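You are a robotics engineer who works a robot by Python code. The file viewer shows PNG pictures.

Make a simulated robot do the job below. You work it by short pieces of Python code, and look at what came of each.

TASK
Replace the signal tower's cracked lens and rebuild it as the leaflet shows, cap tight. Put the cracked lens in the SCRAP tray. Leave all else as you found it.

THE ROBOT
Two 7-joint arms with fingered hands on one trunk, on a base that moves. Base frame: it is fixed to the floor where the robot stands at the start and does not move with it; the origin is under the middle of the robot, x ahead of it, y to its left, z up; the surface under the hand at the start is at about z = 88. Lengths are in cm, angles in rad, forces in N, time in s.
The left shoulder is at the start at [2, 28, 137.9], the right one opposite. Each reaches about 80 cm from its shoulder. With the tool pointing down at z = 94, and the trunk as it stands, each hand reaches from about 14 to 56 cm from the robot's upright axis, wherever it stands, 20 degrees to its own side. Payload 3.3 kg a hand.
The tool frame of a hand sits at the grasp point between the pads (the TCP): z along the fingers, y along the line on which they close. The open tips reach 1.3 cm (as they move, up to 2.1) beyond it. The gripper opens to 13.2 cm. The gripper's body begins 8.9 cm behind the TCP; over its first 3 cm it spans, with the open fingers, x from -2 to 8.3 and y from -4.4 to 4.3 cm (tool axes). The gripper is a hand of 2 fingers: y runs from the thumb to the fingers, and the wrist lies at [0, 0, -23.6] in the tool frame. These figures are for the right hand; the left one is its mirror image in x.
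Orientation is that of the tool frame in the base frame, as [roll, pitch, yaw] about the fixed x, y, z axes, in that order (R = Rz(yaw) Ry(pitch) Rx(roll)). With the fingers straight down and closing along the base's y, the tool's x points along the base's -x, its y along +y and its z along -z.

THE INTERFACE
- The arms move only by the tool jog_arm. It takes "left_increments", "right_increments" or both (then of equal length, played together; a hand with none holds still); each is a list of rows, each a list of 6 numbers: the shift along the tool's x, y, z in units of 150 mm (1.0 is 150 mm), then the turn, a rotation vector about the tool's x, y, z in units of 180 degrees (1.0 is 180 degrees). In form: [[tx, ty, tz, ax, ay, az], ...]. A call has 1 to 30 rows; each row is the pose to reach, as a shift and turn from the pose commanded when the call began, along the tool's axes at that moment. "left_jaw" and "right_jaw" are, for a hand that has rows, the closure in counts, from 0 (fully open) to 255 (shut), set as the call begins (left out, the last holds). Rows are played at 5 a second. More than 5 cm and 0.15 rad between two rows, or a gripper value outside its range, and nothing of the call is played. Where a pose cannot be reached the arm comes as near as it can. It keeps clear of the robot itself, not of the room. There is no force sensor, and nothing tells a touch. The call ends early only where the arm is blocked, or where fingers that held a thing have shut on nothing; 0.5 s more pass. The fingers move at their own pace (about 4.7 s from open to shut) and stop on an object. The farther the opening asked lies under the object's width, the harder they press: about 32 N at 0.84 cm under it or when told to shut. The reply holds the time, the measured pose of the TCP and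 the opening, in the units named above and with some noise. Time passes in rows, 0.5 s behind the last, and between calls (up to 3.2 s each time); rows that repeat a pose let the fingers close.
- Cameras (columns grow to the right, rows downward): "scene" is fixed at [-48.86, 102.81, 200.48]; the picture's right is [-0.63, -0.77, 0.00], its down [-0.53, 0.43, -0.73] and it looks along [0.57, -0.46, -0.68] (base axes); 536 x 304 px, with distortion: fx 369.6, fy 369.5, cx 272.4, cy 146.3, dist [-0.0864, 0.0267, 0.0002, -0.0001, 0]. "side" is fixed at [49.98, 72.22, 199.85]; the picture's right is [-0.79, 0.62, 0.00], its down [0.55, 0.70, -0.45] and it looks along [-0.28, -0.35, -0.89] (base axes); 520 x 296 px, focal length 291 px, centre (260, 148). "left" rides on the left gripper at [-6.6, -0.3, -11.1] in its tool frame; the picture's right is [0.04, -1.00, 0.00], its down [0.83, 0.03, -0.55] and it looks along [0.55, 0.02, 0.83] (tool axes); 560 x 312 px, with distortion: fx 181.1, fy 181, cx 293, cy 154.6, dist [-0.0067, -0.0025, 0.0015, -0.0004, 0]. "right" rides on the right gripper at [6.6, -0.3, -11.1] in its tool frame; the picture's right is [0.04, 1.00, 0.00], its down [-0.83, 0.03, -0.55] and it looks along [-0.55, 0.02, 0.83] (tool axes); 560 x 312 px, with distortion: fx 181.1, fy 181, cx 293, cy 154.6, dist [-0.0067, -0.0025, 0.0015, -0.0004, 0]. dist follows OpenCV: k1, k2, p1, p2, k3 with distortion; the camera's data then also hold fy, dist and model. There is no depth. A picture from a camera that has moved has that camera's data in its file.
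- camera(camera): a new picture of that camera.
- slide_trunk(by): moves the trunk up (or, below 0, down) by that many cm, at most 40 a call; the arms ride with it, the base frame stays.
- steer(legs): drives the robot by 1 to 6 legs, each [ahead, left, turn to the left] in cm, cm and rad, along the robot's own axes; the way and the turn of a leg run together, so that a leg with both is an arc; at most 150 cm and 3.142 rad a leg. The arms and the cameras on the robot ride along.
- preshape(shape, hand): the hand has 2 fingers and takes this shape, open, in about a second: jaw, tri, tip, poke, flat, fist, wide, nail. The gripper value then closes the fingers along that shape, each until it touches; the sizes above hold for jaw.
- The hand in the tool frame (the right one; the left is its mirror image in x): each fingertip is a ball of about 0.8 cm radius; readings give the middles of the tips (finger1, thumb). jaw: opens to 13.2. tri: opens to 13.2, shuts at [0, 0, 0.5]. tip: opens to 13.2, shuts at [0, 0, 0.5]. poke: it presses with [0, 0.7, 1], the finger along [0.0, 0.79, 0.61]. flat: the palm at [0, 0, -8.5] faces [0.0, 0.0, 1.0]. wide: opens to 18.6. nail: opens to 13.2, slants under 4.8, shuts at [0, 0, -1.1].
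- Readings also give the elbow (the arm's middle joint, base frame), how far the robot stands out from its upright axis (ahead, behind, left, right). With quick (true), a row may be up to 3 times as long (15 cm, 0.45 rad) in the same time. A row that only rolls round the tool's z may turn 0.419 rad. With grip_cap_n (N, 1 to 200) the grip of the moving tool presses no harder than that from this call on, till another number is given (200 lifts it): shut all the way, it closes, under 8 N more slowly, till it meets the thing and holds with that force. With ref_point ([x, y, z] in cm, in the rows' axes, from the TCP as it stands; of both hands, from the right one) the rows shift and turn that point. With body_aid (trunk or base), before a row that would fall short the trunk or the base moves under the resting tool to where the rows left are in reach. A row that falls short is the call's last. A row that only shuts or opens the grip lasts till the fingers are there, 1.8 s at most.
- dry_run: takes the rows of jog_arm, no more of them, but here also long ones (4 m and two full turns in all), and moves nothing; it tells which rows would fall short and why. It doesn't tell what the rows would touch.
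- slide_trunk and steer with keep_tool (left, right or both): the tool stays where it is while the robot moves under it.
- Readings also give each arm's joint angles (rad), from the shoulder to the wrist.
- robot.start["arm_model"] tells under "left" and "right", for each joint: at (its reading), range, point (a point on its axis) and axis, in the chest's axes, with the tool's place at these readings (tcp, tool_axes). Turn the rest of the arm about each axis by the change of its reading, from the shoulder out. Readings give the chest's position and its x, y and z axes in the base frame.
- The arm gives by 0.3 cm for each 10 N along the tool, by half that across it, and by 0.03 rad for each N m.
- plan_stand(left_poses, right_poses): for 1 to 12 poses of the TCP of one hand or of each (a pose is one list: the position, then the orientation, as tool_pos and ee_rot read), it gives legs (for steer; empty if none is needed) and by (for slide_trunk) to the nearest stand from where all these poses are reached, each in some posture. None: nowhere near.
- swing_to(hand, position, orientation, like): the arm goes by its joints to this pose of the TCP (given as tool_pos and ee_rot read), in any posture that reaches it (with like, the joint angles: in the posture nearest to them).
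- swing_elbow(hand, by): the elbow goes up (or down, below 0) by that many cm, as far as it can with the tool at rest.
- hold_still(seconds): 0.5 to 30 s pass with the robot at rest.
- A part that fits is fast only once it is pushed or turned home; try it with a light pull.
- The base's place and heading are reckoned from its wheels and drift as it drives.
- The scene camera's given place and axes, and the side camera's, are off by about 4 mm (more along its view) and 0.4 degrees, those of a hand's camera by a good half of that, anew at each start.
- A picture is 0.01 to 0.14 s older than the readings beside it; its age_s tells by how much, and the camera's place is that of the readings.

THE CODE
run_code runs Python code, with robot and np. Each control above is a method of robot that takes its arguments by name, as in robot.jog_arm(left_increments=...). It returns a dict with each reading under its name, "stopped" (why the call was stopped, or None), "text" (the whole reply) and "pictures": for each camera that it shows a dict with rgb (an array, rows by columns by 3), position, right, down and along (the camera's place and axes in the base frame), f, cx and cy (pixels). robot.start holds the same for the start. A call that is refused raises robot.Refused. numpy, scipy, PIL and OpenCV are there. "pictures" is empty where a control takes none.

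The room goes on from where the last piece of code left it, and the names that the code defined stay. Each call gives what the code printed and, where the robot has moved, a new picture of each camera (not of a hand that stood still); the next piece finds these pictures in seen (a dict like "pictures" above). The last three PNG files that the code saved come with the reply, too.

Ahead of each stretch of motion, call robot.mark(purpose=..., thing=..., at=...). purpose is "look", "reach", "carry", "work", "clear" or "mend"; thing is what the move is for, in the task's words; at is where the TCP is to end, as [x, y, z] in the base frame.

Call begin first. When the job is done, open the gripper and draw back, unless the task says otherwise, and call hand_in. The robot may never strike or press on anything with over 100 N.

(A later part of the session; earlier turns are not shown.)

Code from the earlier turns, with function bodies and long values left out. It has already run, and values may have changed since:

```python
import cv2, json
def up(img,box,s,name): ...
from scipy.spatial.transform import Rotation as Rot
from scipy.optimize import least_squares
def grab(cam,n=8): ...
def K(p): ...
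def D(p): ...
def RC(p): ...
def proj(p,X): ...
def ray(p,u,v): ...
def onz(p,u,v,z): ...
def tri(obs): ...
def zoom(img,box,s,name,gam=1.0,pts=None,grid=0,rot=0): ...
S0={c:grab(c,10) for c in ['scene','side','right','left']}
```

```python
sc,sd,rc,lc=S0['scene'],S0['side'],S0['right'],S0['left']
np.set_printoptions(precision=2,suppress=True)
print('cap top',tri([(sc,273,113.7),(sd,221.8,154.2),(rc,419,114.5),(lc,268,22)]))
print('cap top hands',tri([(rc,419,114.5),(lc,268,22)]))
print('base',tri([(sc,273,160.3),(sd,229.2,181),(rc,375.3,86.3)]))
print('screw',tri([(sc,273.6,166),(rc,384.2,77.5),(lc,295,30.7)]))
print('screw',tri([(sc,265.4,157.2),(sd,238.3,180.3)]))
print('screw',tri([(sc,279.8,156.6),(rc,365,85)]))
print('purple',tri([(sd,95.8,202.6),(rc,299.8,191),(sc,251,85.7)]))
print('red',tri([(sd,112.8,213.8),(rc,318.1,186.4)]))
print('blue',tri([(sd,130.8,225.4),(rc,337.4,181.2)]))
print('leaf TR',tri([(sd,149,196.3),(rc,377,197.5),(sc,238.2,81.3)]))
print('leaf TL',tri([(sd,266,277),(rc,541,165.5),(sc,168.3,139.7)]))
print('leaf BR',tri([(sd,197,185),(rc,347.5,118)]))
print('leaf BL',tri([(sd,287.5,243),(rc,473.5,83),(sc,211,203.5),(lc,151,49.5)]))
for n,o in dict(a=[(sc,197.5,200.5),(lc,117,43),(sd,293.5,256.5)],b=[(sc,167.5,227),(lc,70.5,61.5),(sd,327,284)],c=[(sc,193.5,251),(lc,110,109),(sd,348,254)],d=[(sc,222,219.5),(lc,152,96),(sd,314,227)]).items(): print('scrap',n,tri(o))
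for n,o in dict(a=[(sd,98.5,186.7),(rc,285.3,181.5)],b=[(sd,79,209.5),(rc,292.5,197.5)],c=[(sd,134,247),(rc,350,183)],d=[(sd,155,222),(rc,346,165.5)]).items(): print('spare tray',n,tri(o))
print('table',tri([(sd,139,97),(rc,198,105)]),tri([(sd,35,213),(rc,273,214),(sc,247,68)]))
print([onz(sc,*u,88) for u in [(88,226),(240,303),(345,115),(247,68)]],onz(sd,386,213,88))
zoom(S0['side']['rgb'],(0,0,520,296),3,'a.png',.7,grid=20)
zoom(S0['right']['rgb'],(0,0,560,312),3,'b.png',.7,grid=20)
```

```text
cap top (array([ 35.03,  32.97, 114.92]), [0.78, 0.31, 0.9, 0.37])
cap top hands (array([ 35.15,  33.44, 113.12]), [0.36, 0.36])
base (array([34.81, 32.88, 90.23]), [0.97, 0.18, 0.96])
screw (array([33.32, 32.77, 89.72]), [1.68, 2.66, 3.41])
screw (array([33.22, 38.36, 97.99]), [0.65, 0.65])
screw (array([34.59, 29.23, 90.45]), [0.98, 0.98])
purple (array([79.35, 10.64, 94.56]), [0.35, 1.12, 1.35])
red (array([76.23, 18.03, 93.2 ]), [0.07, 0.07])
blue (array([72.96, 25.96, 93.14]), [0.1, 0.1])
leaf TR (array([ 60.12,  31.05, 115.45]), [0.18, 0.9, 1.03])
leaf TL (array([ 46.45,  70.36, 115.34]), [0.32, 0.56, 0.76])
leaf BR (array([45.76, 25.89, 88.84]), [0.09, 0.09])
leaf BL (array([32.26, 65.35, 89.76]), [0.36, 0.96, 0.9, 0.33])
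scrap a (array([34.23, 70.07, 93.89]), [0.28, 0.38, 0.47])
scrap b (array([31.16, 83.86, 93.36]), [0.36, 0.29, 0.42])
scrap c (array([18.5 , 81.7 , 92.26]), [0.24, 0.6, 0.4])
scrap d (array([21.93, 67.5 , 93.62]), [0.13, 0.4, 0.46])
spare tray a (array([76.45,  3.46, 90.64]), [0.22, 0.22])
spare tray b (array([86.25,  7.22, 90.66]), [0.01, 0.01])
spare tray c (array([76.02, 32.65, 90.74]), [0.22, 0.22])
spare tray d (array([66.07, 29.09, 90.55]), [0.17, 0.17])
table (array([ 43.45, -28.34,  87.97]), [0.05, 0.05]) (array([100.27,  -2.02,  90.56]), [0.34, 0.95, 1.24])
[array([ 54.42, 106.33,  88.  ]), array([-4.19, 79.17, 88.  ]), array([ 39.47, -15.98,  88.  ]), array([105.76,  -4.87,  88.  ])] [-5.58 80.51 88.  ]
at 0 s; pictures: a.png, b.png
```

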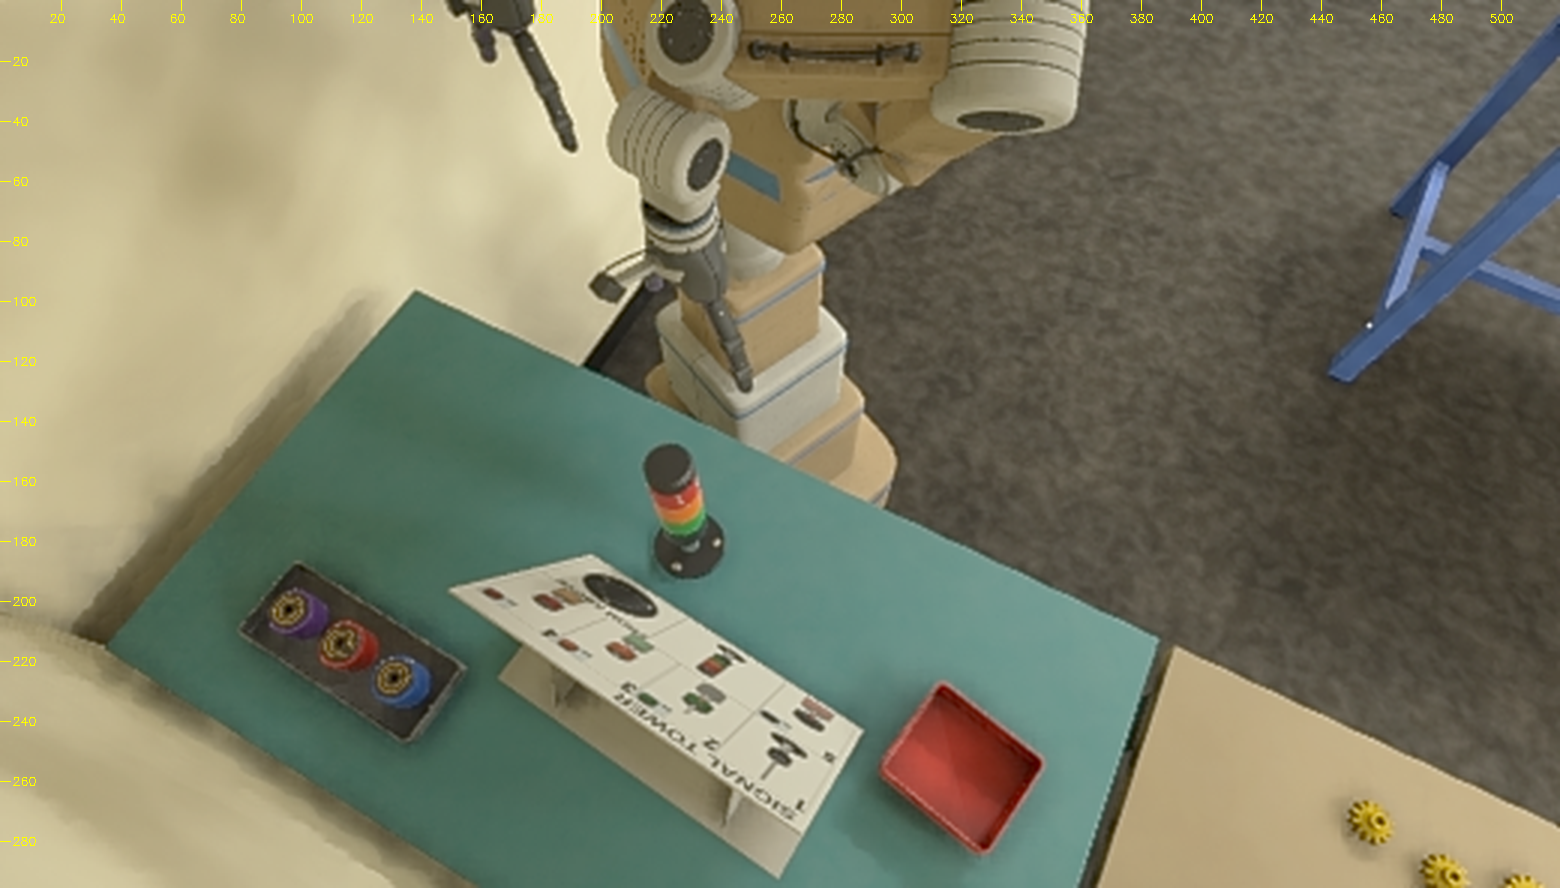

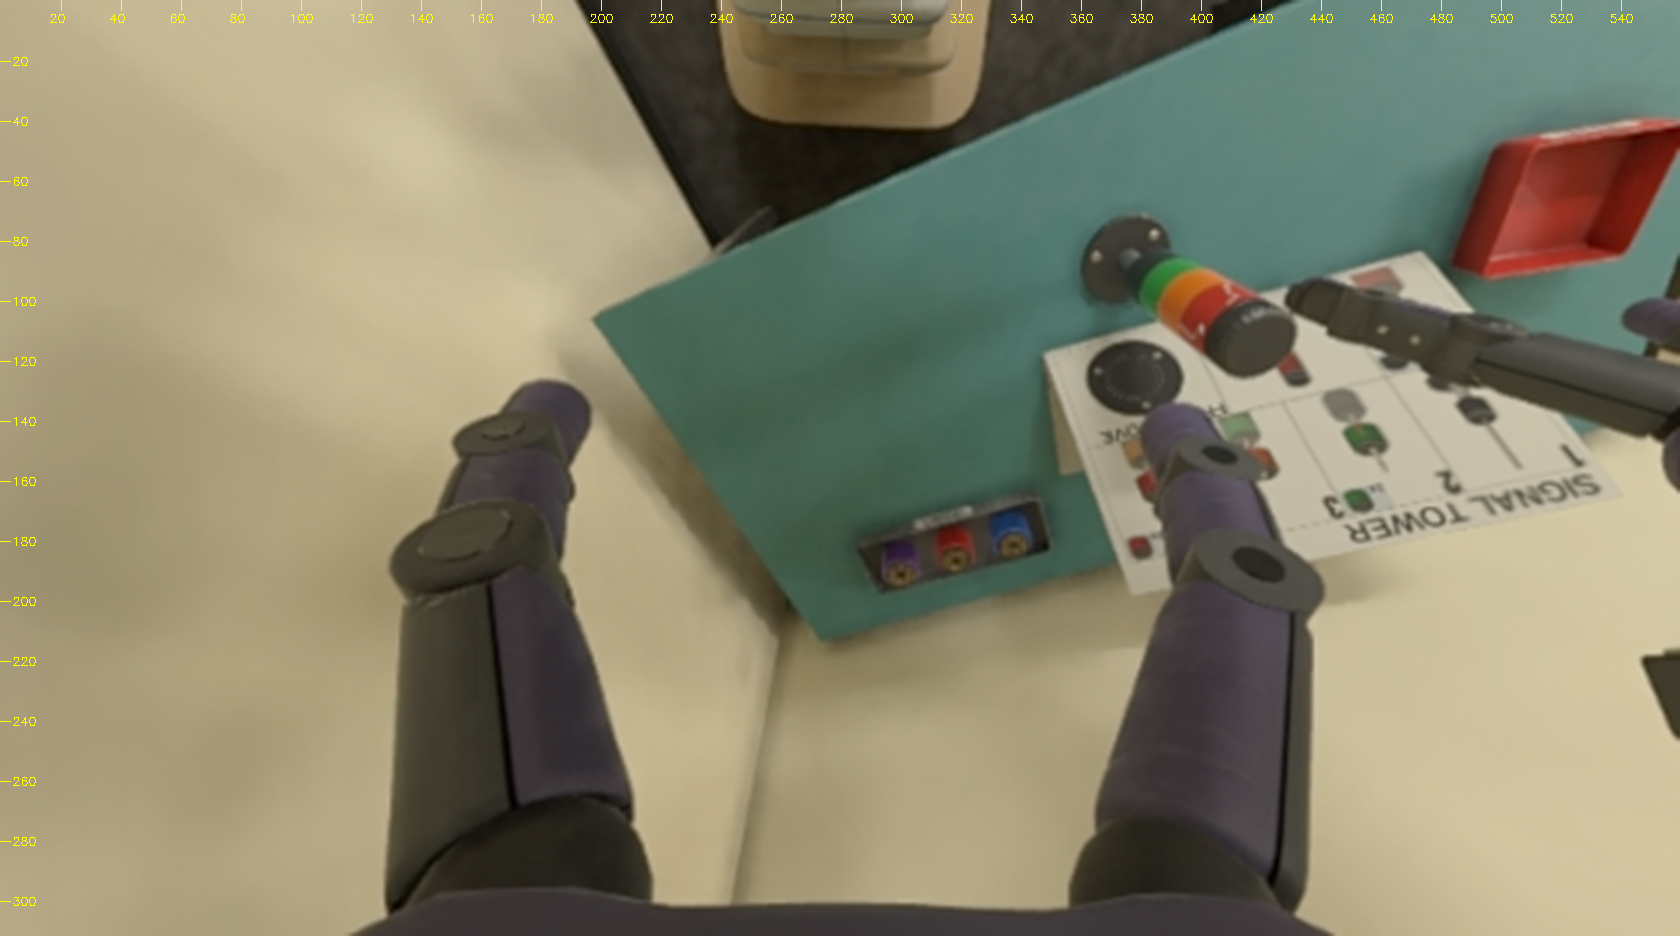

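```python
def Rdown(yaw,tilt=0,tdir=0):
    # yaw: 0 = tool y along base +y. tilt: fingers lean toward heading tdir
    R=Rot.from_euler('z',yaw).as_matrix()@np.diag([-1.,1,-1])
    ax=np.array([np.sin(tdir),-np.cos(tdir),0])
    return Rot.from_rotvec(ax*tilt).as_matrix()@R
def eul(R): return Rot.from_matrix(R).as_euler('xyz').tolist()
def pose(p,R): return [float(x) for x in p]+eul(R)
print(Rdown(0.42,0.5,0.42))
for t in [0,0.35,0.6]:
    L=[pose([35,33,113],Rdown(0)),pose([35,33,122],Rdown(0)),pose([26.5,75.8,92],Rdown(0.5,t,0.5))]
    Rr=[pose([76.2,18,91.5],Rdown(.38,t,.38)),pose([35,33,110],Rdown(1.2,t,1.2)),pose([35,33,120],Rdown(1.2,t,1.2))]
    r=robot.plan_stand(left_poses=L,right_poses=Rr); print(t,r['text'])
zoom(S0['left']['rgb'],(280,20,560,312),4,'a.png',.7,grid=10)
zoom(S0['scene']['rgb'],(290,90,450,304),5,'b.png',.6,grid=10)
zoom(S0['side']['rgb'],(190,50,320,180),8,'c.png',.7,grid=10)
```

```text
[[-0.8  -0.41  0.44]
 [-0.36  0.91  0.2 ]
 [-0.48  0.   -0.88]]
0 legs: None
by: None
0.35 legs: None
by: None
0.6 legs: None
by: None
at 0 s; pictures: scene, side, a.png, b.png, c.png
```

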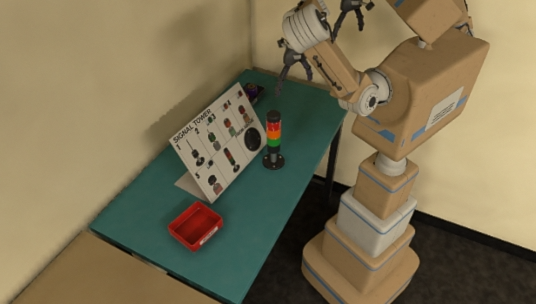

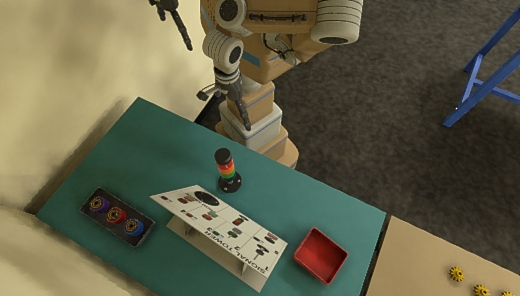

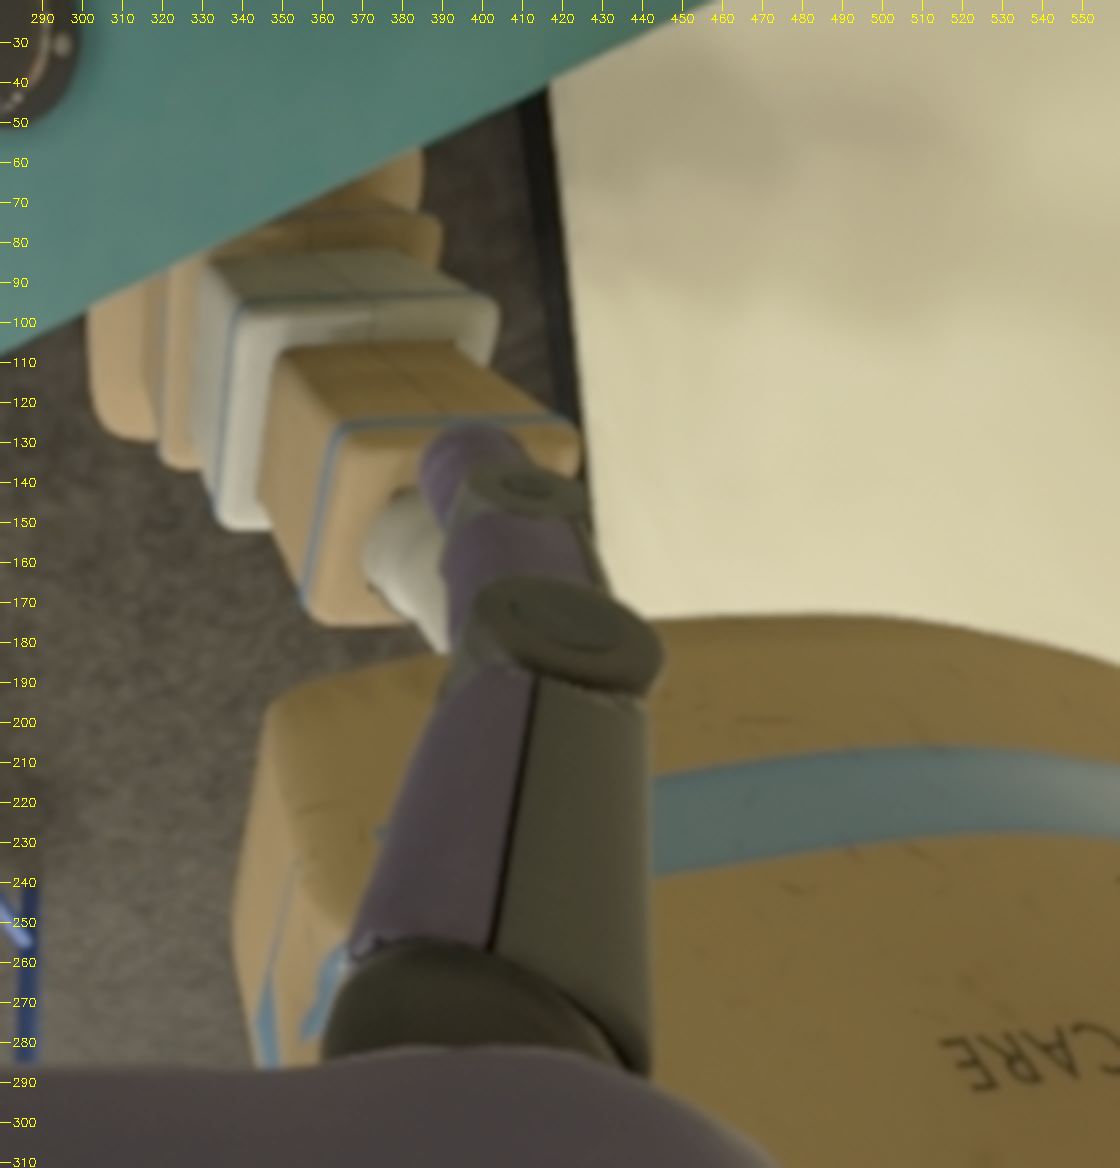

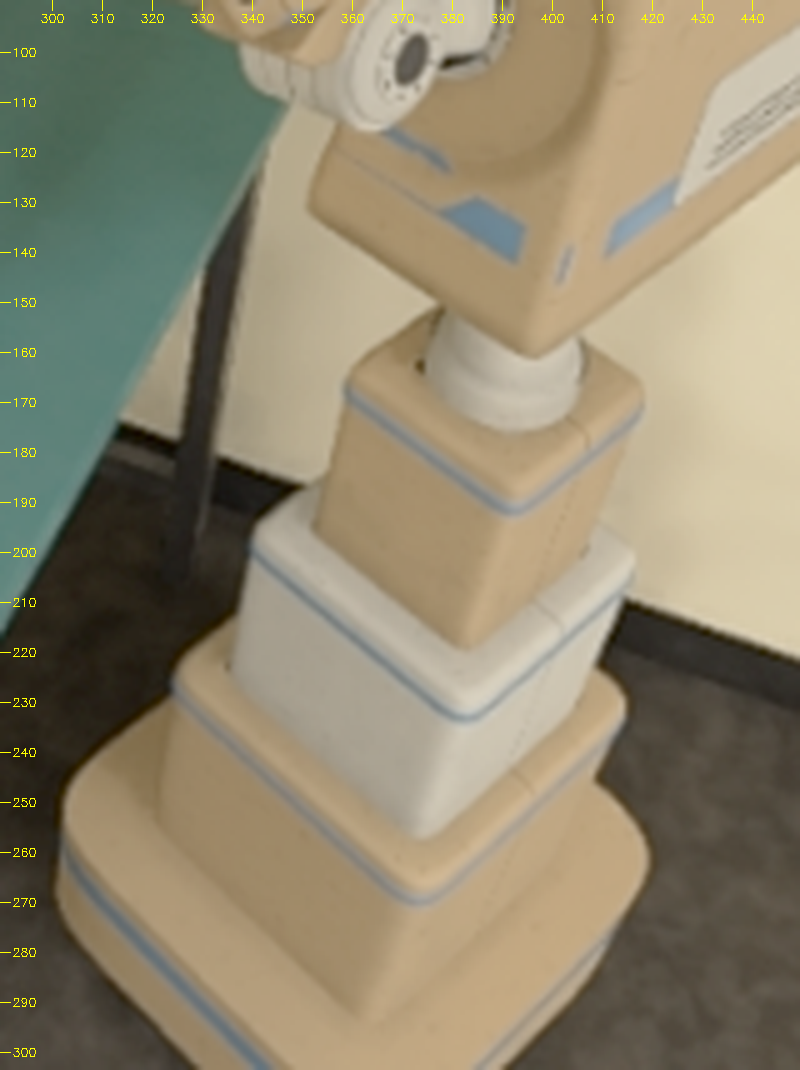

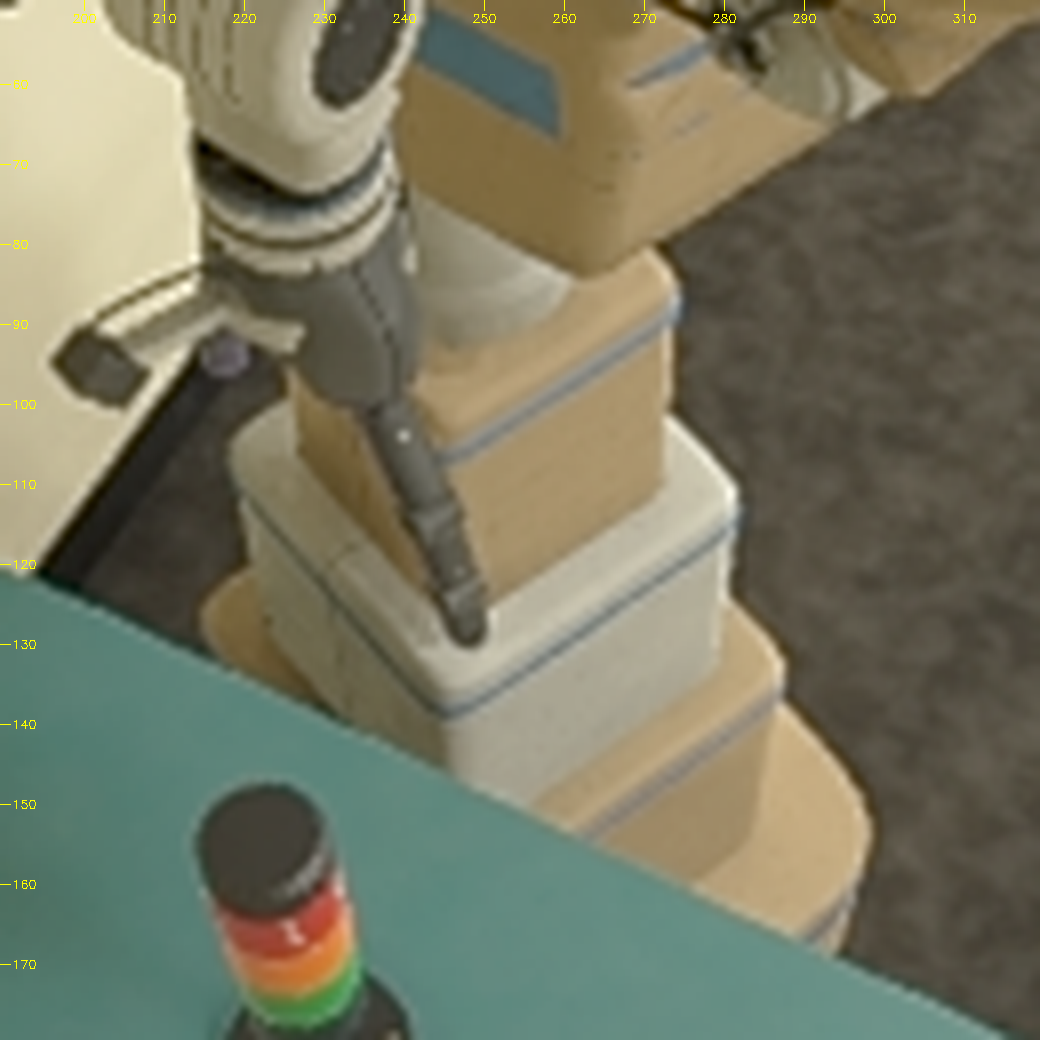

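```python
print('col top FL',tri([(sc,359,167),(lc,364,127),(sd,243,108)]))
print('col top BL',tri([(sc,391,192),(lc,355,170),(sd,274,88)]))
print('col 2 FL',tri([(sc,340,199),(lc,339,96),(sd,246,139)]))
print('col 2 BL',tri([(sc,381,233),(lc,333,148),(sd,281.5,114)]))
print('chest FL bottom',tri([(sc,352,132),(lc,347,196),(sd,264,84)]))
print('chest BL bottom',tri([(sc,396,161),(sd,296,64)]))
print('leg foot',onz(sc,325,208,0))
AM=robot.start['arm_model']
def fk(h,q,pts=False):
    m=AM[h]; R=np.eye(3); t=np.zeros(3); out=[]
    for i in range(7):
        p=np.array(m['point'][i]); a=np.array(m['axis'][i]); a=a/np.linalg.norm(a)
        out.append(R@p+t)
        Ri=cv2.Rodrigues(a*(q[i]-m['at'][i]))[0]
        t=R@(p-Ri@p)+t; R=R@Ri
    p=R@np.array(m['tcp'])+t; Rt=R@np.array(m['tool_axes']).T
    return (p,Rt,out) if pts else (p,Rt)
def ik(h,p,R,q0,stand,w=0.3):
    x,y,th,z=stand; Rb=Rot.from_euler('z',th).as_matrix()
    pc=Rb.T@(np.array(p,float)-[x,y,z]); Rc=Rb.T@R
    rg=np.array(AM[h]['range']); lo=rg[:,0]+.04; hi=rg[:,1]-.04; q0=np.clip(q0,lo+1e-3,hi-1e-3)
    def f(q):
        a,b=fk(h,q); return np.r_[a-pc,30*cv2.Rodrigues(b@Rc.T)[0].ravel(),w*(q-q0)]
    s=least_squares(f,q0,bounds=(lo,hi),max_nfev=60)
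    return s.x,np.linalg.norm(s.fun[:6]),Rb@fk(h,s.x,True)[2][3]+[x,y,z]
for h in ['left','right']:
    print(h,fk(h,np.zeros(7),True))
for t in [0,0.35,0.6,0.9]:
    print(t,'R spare',robot.plan_stand(right_poses=[pose([76.2,18,91.5],Rdown(.38,t,.38))])['text'].replace('\n',' '))
    print(t,'R spare flipped',robot.plan_stand(right_poses=[pose([76.2,18,91.5],Rdown(.38+np.pi,t,.38))])['text'].replace('\n',' '))
    print(t,'L spare',robot.plan_stand(left_poses=[pose([76.2,18,91.5],Rdown(.0,t,.0))])['text'].replace('\n',' '))
    print(t,'L scrap',robot.plan_stand(left_poses=[pose([26.5,75.8,92],Rdown(1.1,t,1.1))])['text'].replace('\n',' '))
```

```text
col top FL (array([ 9.79,  9.24, 91.25]), [0.43, 0.6, 0.21])
col top BL (array([-7.3 ,  9.6 , 91.35]), [0.14, 0.85, 0.81])
col 2 FL (array([12.95, 13.17, 70.8 ]), [0.19, 0.71, 0.58])
col 2 BL (array([-10.56,  13.3 ,  70.94]), [0.13, 0.87, 0.76])
chest FL bottom (array([  8.05,  20.9 , 117.56]), [0.33, 0.63, 0.44])
chest BL bottom (array([ -9.33,  18.92, 115.55]), [0.55, 0.55])
leg foot [ 47.73 -22.49   0.  ]
left (array([  1.88,  27.91, -79.49]), array([[-0.,  1.,  0.],
       [ 1.,  0.,  0.],
       [ 0.,  0., -1.]]), [array([ 1.69, 21.16,  0.13]), array([ 1.69, 27.77,  0.15]), array([ 1.71, 27.78, -8.58]), array([  4.59,  27.82, -28.96]), array([  1.81,  27.85, -48.77]), array([  1.82,  27.87, -55.85]), array([  1.83,  27.88, -61.35])])
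right (array([  1.89, -28.15, -79.6 ]), array([[ 0.,  1.,  0.],
       [ 1., -0.,  0.],
       [ 0.,  0., -1.]]), [array([  1.69, -21.67,   0.05]), array([  1.69, -28.28,   0.04]), array([  1.71, -28.27,  -8.7 ]), array([  4.59, -28.23, -29.08]), array([  1.81, -28.2 , -48.89]), array([  1.83, -28.19, -55.97]), array([  1.84, -28.18, -61.46])])
0 R spare legs: [[15.0, 7.5, 0.0], [0.0, 0.0, 1.047]] by: -20.0
0 R spare flipped legs: [[15.0, 7.5, 0.0], [0.0, 0.0, 1.047]] by: -20.0
0 L spare legs: [[15.0, -7.5, 0.0], [0.0, 0.0, -0.524]] by: -20.0
0 L scrap legs: [[7.5, 15.0, 0.0]] by: 0.0
0.35 R spare legs: [[7.5, 7.5, 0.0], [0.0, 0.0, 1.047]] by: -10.0
0.35 R spare flipped legs: [[7.5, 7.5, 0.0], [0.0, 0.0, 1.047]] by: -10.0
0.35 L spare legs: [[15.0, 0.0, 0.0], [0.0, 0.0, -0.262]] by: -20.0
0.35 L scrap legs: [[7.5, 7.5, 0.0]] by: 0.0
0.6 R spare legs: [[15.0, 7.5, 0.0], [0.0, 0.0, 0.524]] by: -20.0
0.6 R spare flipped legs: [[15.0, 7.5, 0.0], [0.0, 0.0, 0.524]] by: -20.0
0.6 L spare legs: [[15.0, 0.0, 0.0], [0.0, 0.0, -0.262]] by: -10.0
0.6 L scrap legs: [] by: -10.0
0.9 R spare legs: [[7.5, 7.5, 0.0], [0.0, 0.0, 0.524]] by: -30.0
0.9 R spare flipped legs: [[7.5, 7.5, 0.0], [0.0, 0.0, 0.524]] by: -30.0
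0.9 L spare legs: [[15.0, 0.0, 0.0]] by: -20.0
0.9 L scrap legs: [] by: -10.0
at 0 s; pictures: scene, side
```

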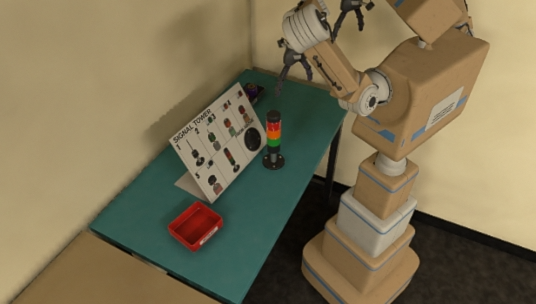

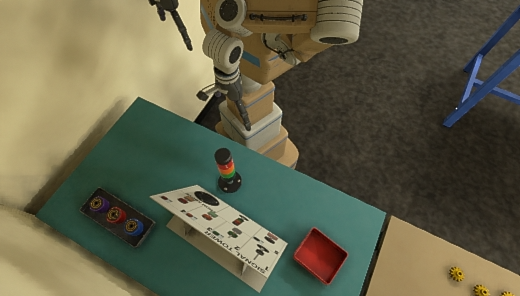

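```python
TH=np.arctan2(49.03,108.85); N=np.array([np.cos(TH),np.sin(TH)]); A=np.array([-np.sin(TH),np.cos(TH)])
def na(p): return np.array([p[0]*N[0]+p[1]*N[1],p[0]*A[0]+p[1]*A[1]])
def xy(n,a): return n*N+a*A
print('TH',TH,'edge',na([43.45,-28.34]),[na(onz(lc,u,v,88)) for u,v in [(280,107),(418,39),(158,169)]],[na(onz(rc,u,v,88)) for u,v in [(198,105),(425,0)]])
print('wall',[na(onz(rc,u,v,0)) for u,v in [(198,0),(240,77)]],[na(onz(sc,u,v,0)) for u,v in [(312,177),(450,232)]],[na(onz(lc,u,v,0)) for u,v in [(409,44),(417,120)]])
qL=np.array(AM['left']['at']); qR=np.array(AM['right']['at'])
def ikfree(h,p,q0,stand,tilt=0,tdir=0):
    x,y,th,z=stand; Rb=Rot.from_euler('z',th).as_matrix()
    pc=Rb.T@(np.array(p,float)-[x,y,z]); zc=Rb.T@Rdown(0,tilt,tdir)[:,2]
    rg=np.array(AM[h]['range']); lo=rg[:,0]+.03; hi=rg[:,1]-.03; q0=np.clip(q0,lo+1e-3,hi-1e-3); mid=rg.mean(1); half=(rg[:,1]-rg[:,0])/2
    def f(q):
        a,b=fk(h,q); return np.r_[a-pc,30*(b[:,2]-zc),0.3*((q-mid)/half)**3]
    s=least_squares(f,q0,bounds=(lo,hi),max_nfev=80)
    return s.x,round(np.linalg.norm(s.fun[:6]),2),Rb@fk(h,s.x,True)[2][3]+[x,y,z]
for n0,a0,rel in [(13,16,.35),(13,15,.3)]:
  for z in [137.8,129.8,123.8]:
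    st=(*xy(n0,a0),TH+rel,z); print('--',n0,a0,rel,np.array(st))
    for nm,h,p in [('cap','left',[35,33,112.8]),('caplift','left',[35,33,118]),('capdown','left',[*xy(38,35),89.7]),('scrap','left',[26.5,75.8,91]),('spare','right',[76.2,18,91]),('tower','right',[35,33,109.5]),('towerup','right',[35,33,118])]:
        q,e,el=ikfree(h,p,qL if h=='left' else qR,st); print(nm,q,e,el,na(el))
```

```text
TH 0.4232167611187562 edge [ 27.98 -43.68] [array([28.95, 25.18]), array([ 28.9, -13.9]), array([28.68, 77.15])] [array([ 27.99, -43.72]), array([26.91, 32.12])]
wall [array([-19.94, -54.08]), array([ 31.08, -53.2 ])] [array([ 52.86, -62.58]), array([-46.2 , -57.34])] [array([  4.52, -53.78]), array([-55.53, -52.45])]
-- 13 16 0.35 [  5.28  19.93   0.77 137.8 ]
cap [-1.12  2.54  1.3   2.31 -0.81  0.16 -2.81] 24.74 [ -6.25  67.49 148.4 ] [22.02 64.1 ]
caplift [-1.12  2.54  1.44  2.29 -0.89  0.24 -2.8 ] 23.95 [ -6.29  67.36 148.76] [21.92 64.  ]
capdown [-1.12  2.54  0.55  2.28 -0.48 -0.14 -2.55] 19.5 [ -6.91  68.29 146.6 ] [21.74 65.1 ]
scrap [-1.12  2.54  0.46  1.73 -0.44  0.15 -2.48] 18.47 [ -7.09  68.38 146.43] [21.62 65.26]
spare [ 1.26  0.42 -2.54  0.27 -0.68  0.81  1.7 ] 2.32 [ 51.56  11.2  127.43] [ 51.62 -10.96]
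tower [ 2.    0.14 -2.01  2.02 -1.06  0.23  0.15] 0.0 [ 46.64  18.7  148.89] [50.21 -2.1 ]
towerup [ 2.24  0.18 -1.95  2.02 -1.05  0.49 -0.28] 0.0 [ 44.78  15.42 155.19] [47.16 -4.33]
-- 13 16 0.35 [  5.28  19.93   0.77 129.8 ]
cap [-1.12  2.54  1.51  2.28 -0.94  0.28 -2.82] 23.72 [ -6.34  67.29 140.95] [21.86 63.96]
caplift [-1.01  2.54  1.55  2.26 -0.94  0.4  -2.8 ] 23.57 [ -7.34  66.31 143.51] [20.54 63.47]
capdown [-1.12  2.54  0.76  2.3  -0.66 -0.07 -2.53] 14.78 [ -6.58  68.07 139.03] [21.95 64.77]
scrap [-1.12  2.54  0.61  1.66 -0.62  0.22 -2.51] 13.89 [ -6.8   68.22 138.72] [21.82 65.  ]
spare [ 1.46  0.44 -2.54  0.35 -0.92  0.85  1.51] 1.04 [ 52.93  11.7  124.68] [ 53.07 -11.07]
tower [ 2.23  0.17 -1.95  2.03 -1.05  0.47 -0.27] 0.0 [ 44.92  15.63 146.86] [47.37 -4.2 ]
towerup [ 2.45  0.19 -1.93  1.93 -1.08  0.75 -0.36] 0.0 [ 42.02  12.23 151.71] [43.33 -6.1 ]
-- 13 16 0.35 [  5.28  19.93   0.77 123.8 ]
cap [-0.99  2.54  1.55  2.25 -0.93  0.42 -2.69] 23.56 [ -7.59  66.05 138.07] [20.2  63.34]
caplift [-0.83  2.54  1.55  2.22 -0.89  0.55 -2.7 ] 23.58 [ -9.34  64.34 141.21] [17.91 62.5 ]
capdown [-1.12  2.54  0.96  2.31 -0.83  0.02 -2.5 ] 12.06 [ -6.37  67.86 133.51] [22.06 64.48]
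scrap [-1.12  2.54  0.76  1.6  -0.79  0.28 -2.48] 11.39 [ -6.58  68.06 133.05] [21.96 64.76]
spare [ 1.62  0.45 -2.54  0.41 -1.09  0.85  1.42] 0.79 [ 53.44  11.62 122.76] [ 53.49 -11.35]
tower [ 2.39  0.19 -1.93  1.97 -1.07  0.67 -0.34] 0.0 [ 43.02  13.17 144.41] [44.64 -5.66]
towerup [ 2.61  0.16 -1.97  1.79 -1.11  0.96 -0.39] 0.0 [ 38.85  10.36 148.48] [39.68 -6.51]
-- 13 15 0.3 [  5.69  19.02   0.72 137.8 ]
cap [-1.12  2.54  1.3   2.29 -0.84  0.17 -2.76] 22.9 [ -3.45  67.1  148.39] [24.41 62.6 ]
caplift [-1.12  2.54  1.44  2.27 -0.93  0.25 -2.79] 22.14 [ -3.5   66.97 148.76] [24.31 62.49]
capdown [-1.12  2.54  0.51  2.27 -0.47 -0.15 -2.51] 18.01 [ -4.13  67.96 146.53] [24.14 63.66]
scrap [-1.12  2.54  0.4   1.7  -0.43  0.17 -2.41] 16.76 [ -4.35  68.08 146.34] [24.   63.86]
spare [ 1.28  0.35 -2.54  0.28 -0.68  0.79  1.81] 3.25 [ 50.8    9.95 127.66] [ 50.4  -11.79]
tower [ 1.99  0.06 -2.    1.92 -1.05  0.26  0.36] 0.0 [ 45.46  17.58 148.66] [48.67 -2.64]
towerup [ 2.23  0.09 -1.95  1.92 -1.05  0.52  0.31] 0.0 [ 43.47  14.57 155.01] [45.62 -4.57]
-- 13 15 0.3 [  5.69  19.02   0.72 129.8 ]
cap [-1.12  2.54  1.51  2.26 -0.98  0.29 -2.79] 21.93 [ -3.55  66.9  140.95] [24.24 62.45]
caplift [-1.01  2.54  1.55  2.24 -0.98  0.42 -2.76] 21.83 [ -4.63  65.93 143.6 ] [22.85 62.02]
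capdown [-1.12  2.54  0.73  2.29 -0.67 -0.08 -2.47] 13.16 [ -3.79  67.72 138.97] [24.36 63.31]
scrap [-1.12  2.54  0.56  1.62 -0.61  0.25 -2.45] 12.02 [ -4.05  67.91 138.62] [24.2  63.58]
spare [ 1.47  0.36 -2.54  0.35 -0.9   0.83  1.61] 1.91 [ 52.08  10.47 124.73] [ 51.78 -11.85]
tower [ 2.22  0.09 -1.95  1.93 -1.05  0.5   0.31] 0.0 [ 43.62  14.76 146.68] [45.83 -4.45]
towerup [ 2.44  0.1  -1.94  1.83 -1.07  0.77 -0.32] 0.0 [ 40.55  11.66 151.58] [41.76 -6.02]
-- 13 15 0.3 [  5.69  19.02   0.72 123.8 ]
cap [-0.98  2.54  1.55  2.24 -0.97  0.44 -2.68] 21.82 [ -4.9   65.69 138.15] [22.51 61.91]
caplift [-0.83  2.54  1.54  2.2  -0.93  0.57 -2.65] 21.9 [ -6.7   64.1  141.22] [20.21 61.19]
capdown [-1.12  2.54  0.94  2.31 -0.85  0.01 -2.42] 10.36 [ -3.56  67.49 133.46] [24.47 63.  ]
scrap [-1.12  2.54  0.72  1.55 -0.8   0.31 -2.4 ] 9.45 [ -3.81  67.74 132.94] [24.35 63.32]
spare [ 1.61  0.37 -2.54  0.41 -1.06  0.85  1.54] 1.6 [ 52.55  10.45 122.71] [ 52.21 -12.06]
tower [ 2.38  0.1  -1.93  1.87 -1.06  0.69 -0.3 ] 0.0 [ 41.61  12.52 144.28] [43.08 -5.67]
towerup [ 2.6   0.07 -1.98  1.7  -1.09  0.98  0.36] 0.0 [ 37.29   9.99 148.31] [38.1 -6.2]
at 0 s; pictures: none, as the robot has not moved
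```

```python
rng=np.random.default_rng(0)
def margin(h,q):
    rg=np.array(AM[h]['range']); return np.min(np.minimum(q-rg[:,0],rg[:,1]-q)[:6])
def multi(h,p,st,tilt=0,tdir=0,n=14):
    rg=np.array(AM[h]['range']); sols=[]
    for i in range(n):
        q,e,el=ikfree(h,p,rng.uniform(rg[:,0],rg[:,1]),st,tilt,tdir)
        if e<0.15 and all(np.abs(q[:6]-s[0][:6]).max()>.4 for s in sols): sols.append((q,el))
    return sols
for z in [137.8,127.8]:
    st=(0.2,0.3,0,z); print('--',st)
    for nm,p,t in [('cap',[35,33,112.8],0),('caplift',[35,33,119],0),('capdown',[*xy(38,2),89.7],0),('capdown2',[*xy(38,30),89.7],0),('scrap',[26,74.5,91],0),('scrap t',[26,74.5,91],.25)]:
        q,e,el=ikfree('left',p,qL,st,t,1.1); print(nm,np.array(p),q,e,el)
        for q,el in multi('left',p,st,t,1.1): print('      ',q,round(margin('left',q),2),el)
for n0,a0,rel in [(13,10,.55),(13,13,.45)]:
  for z in [127.8]:
    st=(*xy(n0,a0),TH+rel,z); print('--',n0,a0,rel,np.array(st))
    for nm,h,p in [('capdown','right',[*xy(38,2),89.7]),('spare','right',[76.2,18,91]),('tower','right',[35,33,109.5]),('towerup','right',[35,33,118])]:
        q,e,el=ikfree(h,p,qR,st); print(nm,q,e,el,na(el))
        for q,el in multi(h,p,st): print('      ',q,round(margin(h,q),2),el)
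```

```text
-- (0.2, 0.3, 0, 137.8)
cap [ 35.   33.  112.8] [-0.84  2.45  0.68  2.03 -1.01  0.33  0.56] 0.01 [ 20.8   45.33 152.12]
       [ 2.31 -0.35  2.46  2.05  0.77  0.38  0.59] 0.05 [ 23.96  19.69 155.21]
       [-0.84  2.45  0.68  2.03 -1.01  0.33  0.56] 0.12 [ 20.8   45.33 152.12]
       [ 2.16  0.79 -2.21  2.01 -1.22  0.29 -0.4 ] 0.24 [ 21.19  47.13 148.9 ]
caplift [ 35  33 119] [-0.67  2.47  0.7   2.01 -1.09  0.51  0.55] 0.01 [ 18.35  44.84 155.38]
       [ 2.47 -0.37  2.42  2.03  0.83  0.56  0.59] 0.03 [ 20.8   19.3  158.46]
       [ 2.37  0.75 -2.26  1.99 -1.26  0.47 -0.45] 0.21 [ 19.1   46.21 153.12]
       [-0.67  2.47  0.7   2.01 -1.09  0.51  0.55] 0.1 [ 18.35  44.85 155.38]
capdown [33.83 17.43 89.7 ] [-1.12  2.54  0.46  2.17 -0.46 -0.1  -2.4 ] 15.45 [ 25.19  43.61 146.43]
       [ 1.32  0.31 -1.97  1.57 -1.09 -0.24  0.34] 0.38 [ 29.26  34.41 129.81]
capdown2 [22.33 42.96 89.7 ] [-1.12  2.12  0.    2.08 -0.35 -0.23  1.29] 4.08 [ 16.88  52.86 142.1 ]
       [ 0.82  1.28 -1.5   1.94 -1.01 -0.41  0.38] 0.46 [ 10.08  55.2  130.67]
       [ 1.4  -0.08  2.24  1.94  0.97 -0.39  0.49] 0.32 [ 30.36  28.05 131.25]
       [-0.2   0.1   0.34  1.97  0.57 -1.87  0.33] 0.14 [ -1.07  31.99 109.11]
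scrap [26.  74.5 91. ] [ 0.92  0.99 -2.54  0.17 -0.07  1.04  1.51] 0.82 [ 14.34  51.49 125.61]
scrap t [26.  74.5 91. ] [ 0.73  1.26 -1.28  0.75 -0.83  0.06  0.39] 0.0 [ 10.05  55.03 130.03]
       [ 0.21  0.75  0.86  0.8  -0.73 -1.18 -0.35] 0.73 [  7.87  49.42 118.86]
       [ 0.7   0.57  1.2   0.71  0.9  -1.02  0.42] 0.57 [ 17.59  46.   120.99]
       [ 0.73  1.26 -1.28  0.75 -0.83  0.06  0.39] 0.64 [ 10.05  55.03 130.03]
-- (0.2, 0.3, 0, 127.8)
cap [ 35.   33.  112.8] [-0.57  2.5   0.7   1.97 -1.13  0.63  0.55] 0.01 [ 16.89  44.11 147.28]
       [ 2.55 -0.37  2.39  1.99  0.88  0.68  0.6 ] 0.03 [ 19.    19.25 149.97]
       [-0.57  2.5   0.7   1.97 -1.13  0.63  0.55] 0.07 [ 16.89  44.11 147.28]
       [ 2.49  0.7  -2.3   1.95 -1.27  0.59 -0.48] 0.19 [ 17.72  45.26 145.54]
caplift [ 35  33 119] [-0.5   2.54  0.78  1.83 -1.32  0.78  0.65] 0.02 [ 15.55  42.99 149.09]
       [ 2.66 -0.36  2.34  1.87  1.02  0.87  0.59] 0.04 [ 16.61  19.76 151.81]
       [-0.5   2.54  0.78  1.83 -1.32  0.78  0.65] 0.03 [ 15.55  42.99 149.09]
capdown [33.83 17.43 89.7 ] [-1.12  2.54  0.73  2.18 -0.73 -0.01 -2.32] 9.22 [ 25.33  43.09 136.98]
       [ 1.68  0.32 -2.07  1.86 -1.09 -0.03  0.2 ] 0.38 [ 30.31  34.8  129.66]
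capdown2 [22.33 42.96 89.7 ] [-0.85  2.05  0.12  2.24 -0.75 -0.18  0.53] 0.01 [ 14.01  53.75 135.01]
       [ 1.41  1.42 -1.78  2.22 -1.29 -0.24  0.36] 0.18 [  8.89  56.43 126.26]
       [-0.85  2.05  0.12  2.24 -0.75 -0.18  0.53] 0.27 [ 14.01  53.75 135.01]
scrap [26.  74.5 91. ] [-1.12  2.04 -0.25  0.94 -0.21  0.8  -1.64] 1.31 [ 14.47  54.31 131.03]
       [ 1.37  1.04 -2.54  0.26 -0.9   1.01 -0.73] 0.03 [ 17.28  52.36 122.54]
       [ 0.8   0.84  0.61  0.5   0.77 -1.59  0.44] 0.41 [ 16.54  50.89 116.96]
       [ 0.62  0.96  0.86  0.5  -0.77 -1.59 -0.48] 0.41 [ 12.13  53.19 116.99]
scrap t [26.  74.5 91. ] [ 1.03  1.49 -1.34  1.05 -1.09 -0.04  0.44] 0.0 [  6.61  56.88 125.96]
       [-0.79  1.85 -0.09  1.2  -0.63  0.26  0.58] 0.36 [  9.5   56.09 131.56]
       [ 1.59  0.7   1.99  1.08  1.    0.05 -0.33] 0.47 [ 22.55  48.77 127.32]
       [ 1.01  1.49 -1.31  1.04 -1.1  -0.04  0.45] 0.37 [  6.59  56.88 125.91]
-- 13 10 0.55 [  7.75  14.46   0.97 127.8 ]
capdown [ 1.9  -0.03 -2.54  2.48 -0.62 -0.42  0.19] 0.72 [ 45.83  24.71 135.16] [51.94  3.71]
spare [ 1.61  0.87 -2.08  0.88 -1.2   0.32  0.39] 0.0 [ 60.78   5.57 127.22] [ 57.71 -19.88]
       [ 1.61  0.87 -2.08  0.88 -1.2   0.32  0.39] 0.26 [ 60.78   5.57 127.22]
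       [ 0.63  0.38  0.44  1.2   0.04 -1.92  0.44] 0.08 [ 51.99   8.01 107.97]
       [ 1.65  0.31  2.16  0.95  1.09  0.41 -0.43] 0.37 [ 56.56  15.96 128.4 ]
tower [ 2.28  0.2  -1.95  2.02 -1.06  0.54 -0.31] 0.0 [ 47.53  16.81 146.08] [50.24 -4.19]
       [ 2.28  0.2  -1.95  2.02 -1.06  0.54 -0.31] 0.41 [ 47.53  16.81 146.08]
towerup [ 2.51  0.2  -1.95  1.9  -1.1   0.81 -0.38] 0.0 [ 44.91  13.03 150.65] [46.3  -6.56]
       [ 2.51  0.2  -1.95  1.9  -1.1   0.81 -0.38] 0.37 [ 44.91  13.03 150.65]
-- 13 13 0.45 [  6.51  17.19   0.87 127.8 ]
capdown [ 1.89  0.04 -2.54  2.48 -0.65 -0.42  0.19] 0.65 [ 47.2   22.33 134.92] [52.21  0.98]
spare [ 1.57  0.62 -2.29  0.57 -1.13  0.58  0.62] 0.01 [ 56.95   9.63 125.98] [ 55.88 -14.61]
       [ 1.6   0.39  2.32  0.64  1.07  0.61 -0.62] 0.24 [ 56.05  12.07 126.65]
       [ 0.87  0.43  0.55  0.78 -0.89 -1.79 -0.61] 0.21 [ 53.37   7.9  113.06]
       [ 0.87  0.39  0.09  0.81  0.84 -1.8   0.58] 0.2 [ 52.25  10.24 112.67]
       [ 1.57  0.62 -2.29  0.57 -1.13  0.58  0.62] 0.28 [ 56.95   9.63 125.98]
tower [ 2.28  0.19 -1.94  2.02 -1.06  0.54 -0.31] 0.0 [ 46.08  15.8  146.12] [48.5  -4.52]
towerup [ 2.51  0.19 -1.94  1.9  -1.09  0.82 -0.38] 0.0 [ 43.15  12.24 150.68] [44.37 -6.56]
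       [ 2.51  0.19 -1.94  1.9  -1.09  0.82 -0.38] 0.37 [ 43.15  12.24 150.68]
at 0 s; pictures: none, as the robot has not moved
```

```python
print('trestle foot',onz(sd,447,124,0),onz(lc,266,213,0),onz(lc,124,254,0))
n0,a0,rel=12,13,.5
st=(*xy(n0,a0),TH+rel,127.8); print(np.array(st))
for nm,h,p in [('cap','right',[35,33,112.8]),('capup','right',[35,33,121]),('capdown','right',[*xy(52,-12),89.7]),('capdown','right',[*xy(56,-16),89.7]),('capdown','right',[*xy(38,25),89.7]),('spare','right',[76.2,18,91]),('spareup','right',[76.2,18,100]),('tower','right',[35,33,109.5])]:
    q,e,el=ikfree(h,p,qR,st); print(nm,np.array(p),q,e,el,na(el))
for nm,p,t,d in [('lens',[35,33,109.5],.5,0),('lensup',[35,33,117],.5,0),('lens',[35,33,109.5],.9,0),('lensup',[35,33,117],.9,0),('scrap',[26.5,75.8,91],.5,.75),('scrap',[26.5,75.8,91],.9,.75)]:
    print(nm,t)
    for q,el in multi('left',p,st,t,d): print('      ',q,round(margin('left',q),2),el)
```

```text
trestle foot [-143.11   69.59    0.  ] [-141.6    69.48    0.  ] [-226.49  292.67    0.  ]
[  5.6   16.78   0.92 127.8 ]
cap [ 35.   33.  112.8] [ 2.38  0.26 -1.95  2.02 -1.08  0.63 -0.36] 0.0 [ 45.56  14.62 147.94] [47.54 -5.38]
capup [ 35  33 121] [ 2.59  0.23 -1.98  1.86 -1.12  0.91 -0.41] 0.0 [ 42.07  11.39 151.99] [43.04 -6.89]
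capdown [52.34 10.41 89.7 ] [ 1.54  1.33 -1.92  2.24 -1.27 -0.24  0.04] 0.01 [ 56.98  -7.95 126.5 ] [ 48.69 -30.65]
capdown [57.63  8.41 89.7 ] [ 1.43  1.42 -1.77  2.04 -1.28 -0.17  0.25] 0.01 [ 55.99 -10.53 126.29] [ 46.73 -32.6 ]
capdown [24.38 38.4  89.7 ] [ 1.65 -0.2  -2.    1.64 -1.12  0.05  0.51] 0.01 [ 39.59  28.4  128.84] [47.76  9.63]
spare [76.2 18.  91. ] [ 1.57  0.7  -2.25  0.58 -1.15  0.55  0.61] 0.01 [ 57.08   9.7  126.03] [ 56.03 -14.6 ]
spareup [ 76.2  18.  100. ] [ 1.86  0.72 -2.41  0.73 -1.28  0.62  0.56] 0.01 [ 57.11   8.52 132.35] [ 55.57 -15.68]
tower [ 35.   33.  109.5] [ 2.29  0.25 -1.96  2.05 -1.07  0.53 -0.33] 0.0 [ 46.48  16.09 146.04] [48.98 -4.42]
lens 0.5
       [ 2.11 -0.28 -1.7   1.73 -0.99  0.01  0.55] 0.13 [  7.17  47.21 141.67]
lensup 0.5
       [ 2.32 -0.23 -1.65  1.67 -0.96  0.24  0.53] 0.17 [  4.29  45.44 146.7 ]
lens 0.9
       [ 1.9  -0.17 -1.71  2.09 -1.01 -0.69  0.53] 0.23 [  6.76  51.62 136.82]
       [ 0.56 -0.24 -1.22  2.11  0.68 -1.7   0.19] 0.16 [  1.38  41.6  105.04]
lensup 0.9
       [ 2.18 -0.11 -1.62  2.09 -0.96 -0.43  0.48] 0.29 [  3.56  49.97 144.18]
       [ 0.85 -0.34 -1.18  2.1   0.82 -1.95 -0.08] 0.06 [  6.6   44.08 111.16]
scrap 0.5
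       [ 1.28  0.3  -1.41  0.95 -0.97 -0.44  0.33] 0.49 [ -3.63  60.51 120.37]
       [ 0.89  0.16 -0.45  0.98 -0.91 -1.08 -0.31] 0.56 [ -3.74  56.21 111.76]
scrap 0.9
       [ 0.73  0.48 -0.97  1.43 -0.28 -0.8   0.14] 0.88 [-12.96  57.06 109.05]
       [ 0.52  0.3  -0.57  1.43 -0.22 -0.86 -0.54] 0.7 [-11.51  52.01 104.58]
at 0 s; pictures: none, as the robot has not moved
```

```python
def show(r,hs=('left','right')):
    print('stopped:',r['stopped'],'clock',r.get('clock'))
    for h in hs:
        if h+'_tool_pos' in r: print(h,r[h+'_tool_pos'],np.round(r[h+'_ee_rot'],3).tolist(),'w',r[h+'_width'],'q',np.round(r[h+'_joint angles'],2).tolist())
phi=TH+.5+0.002; d=xy(11.7,13)-np.array([-0.08,0.12])
V=np.array([[np.sin(phi),-(1-np.cos(phi))],[1-np.cos(phi),np.sin(phi)]])/phi
v=np.linalg.solve(V,d); print(d,v)
robot.mark(purpose='reach',thing="signal tower's cap",at=[35,33,122])
r=robot.steer(legs=[[float(v[0]),float(v[1]),float(phi)]]); print(r['text'])
```

```text
[ 5.41 16.54] [12.67 12.84]
clock: 2.8
left_tool_pos: [-2.93, 56.39, 129.95]
left_ee_rot: [3.141, -0.002, -2.209]
left_width: 13.2
left_shape: jaw
left_fingertips: [[-0.05, 7.44, 0.52], [-0.02, -7.53, 0.51]]
left_joint angles: [-0.208, 2.492, 0.744, 2.211, -1.136, 0.881, -1.829]
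left_elbow: [-24.65, 49.96, 161.57]
right_tool_pos: [17.81, 41.86, 140.62]
right_ee_rot: [-3.139, -0.002, -2.21]
right_width: 13.22
right_shape: jaw
right_fingertips: [[0.06, 7.48, 0.51], [-0.02, -7.38, 0.53]]
right_joint angles: [2.871, -0.335, -2.267, 1.206, -0.047, 1.506, 2.442]
right_elbow: [25.35, 15.19, 163.06]
trunk travel left (down, up): [-66.0, 10.1]
robot x, y, heading: [5.38, 16.47, 0.935]
stands out: [36.4, 30.5, 51.7, 34.4]
chest position: [5.3, 16.73, 137.88]
chest axes: [[0.5969, 0.8023, -0.0036], [-0.8023, 0.5969, -0.0015], [0.001, 0.0038, 1.0]]
at 3 s; pictures: scene, right, left, side
```

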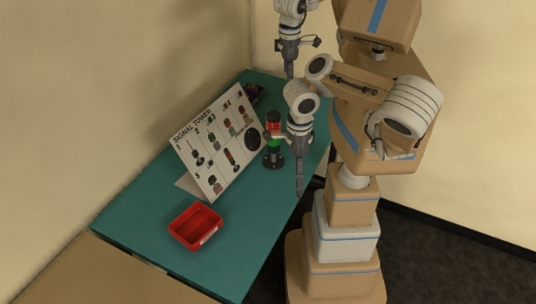

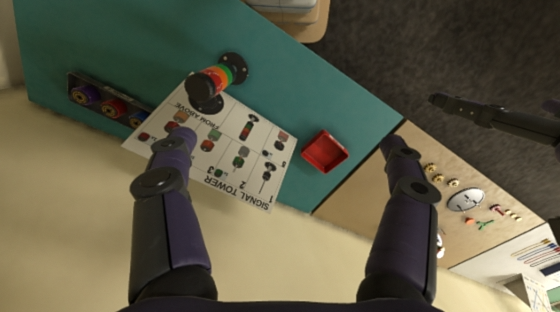

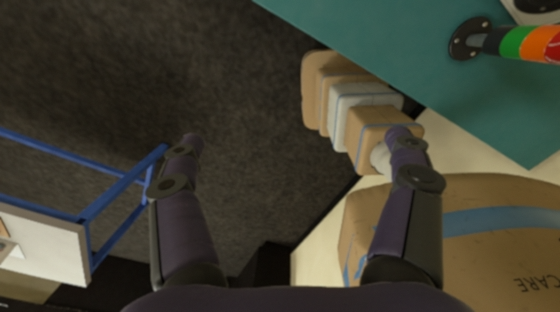

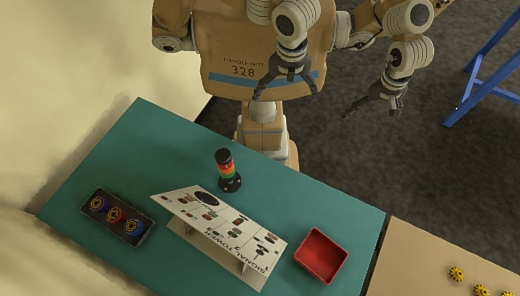

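```python
S1={c:grab(c,8) for c in ['scene','side','right','left']}; r1=r
zoom(S1['right']['rgb'],(115,45,305,220),7,'a.png',.8,rot=2)
zoom(S1['right']['rgb'],(175,45,260,120),14,'b.png',.7,grid=5)
zoom(S1['left']['rgb'],(440,0,560,80),12,'c.png',.7,grid=5)
```

```text
at 3 s; pictures: a.png, b.png, c.png
```

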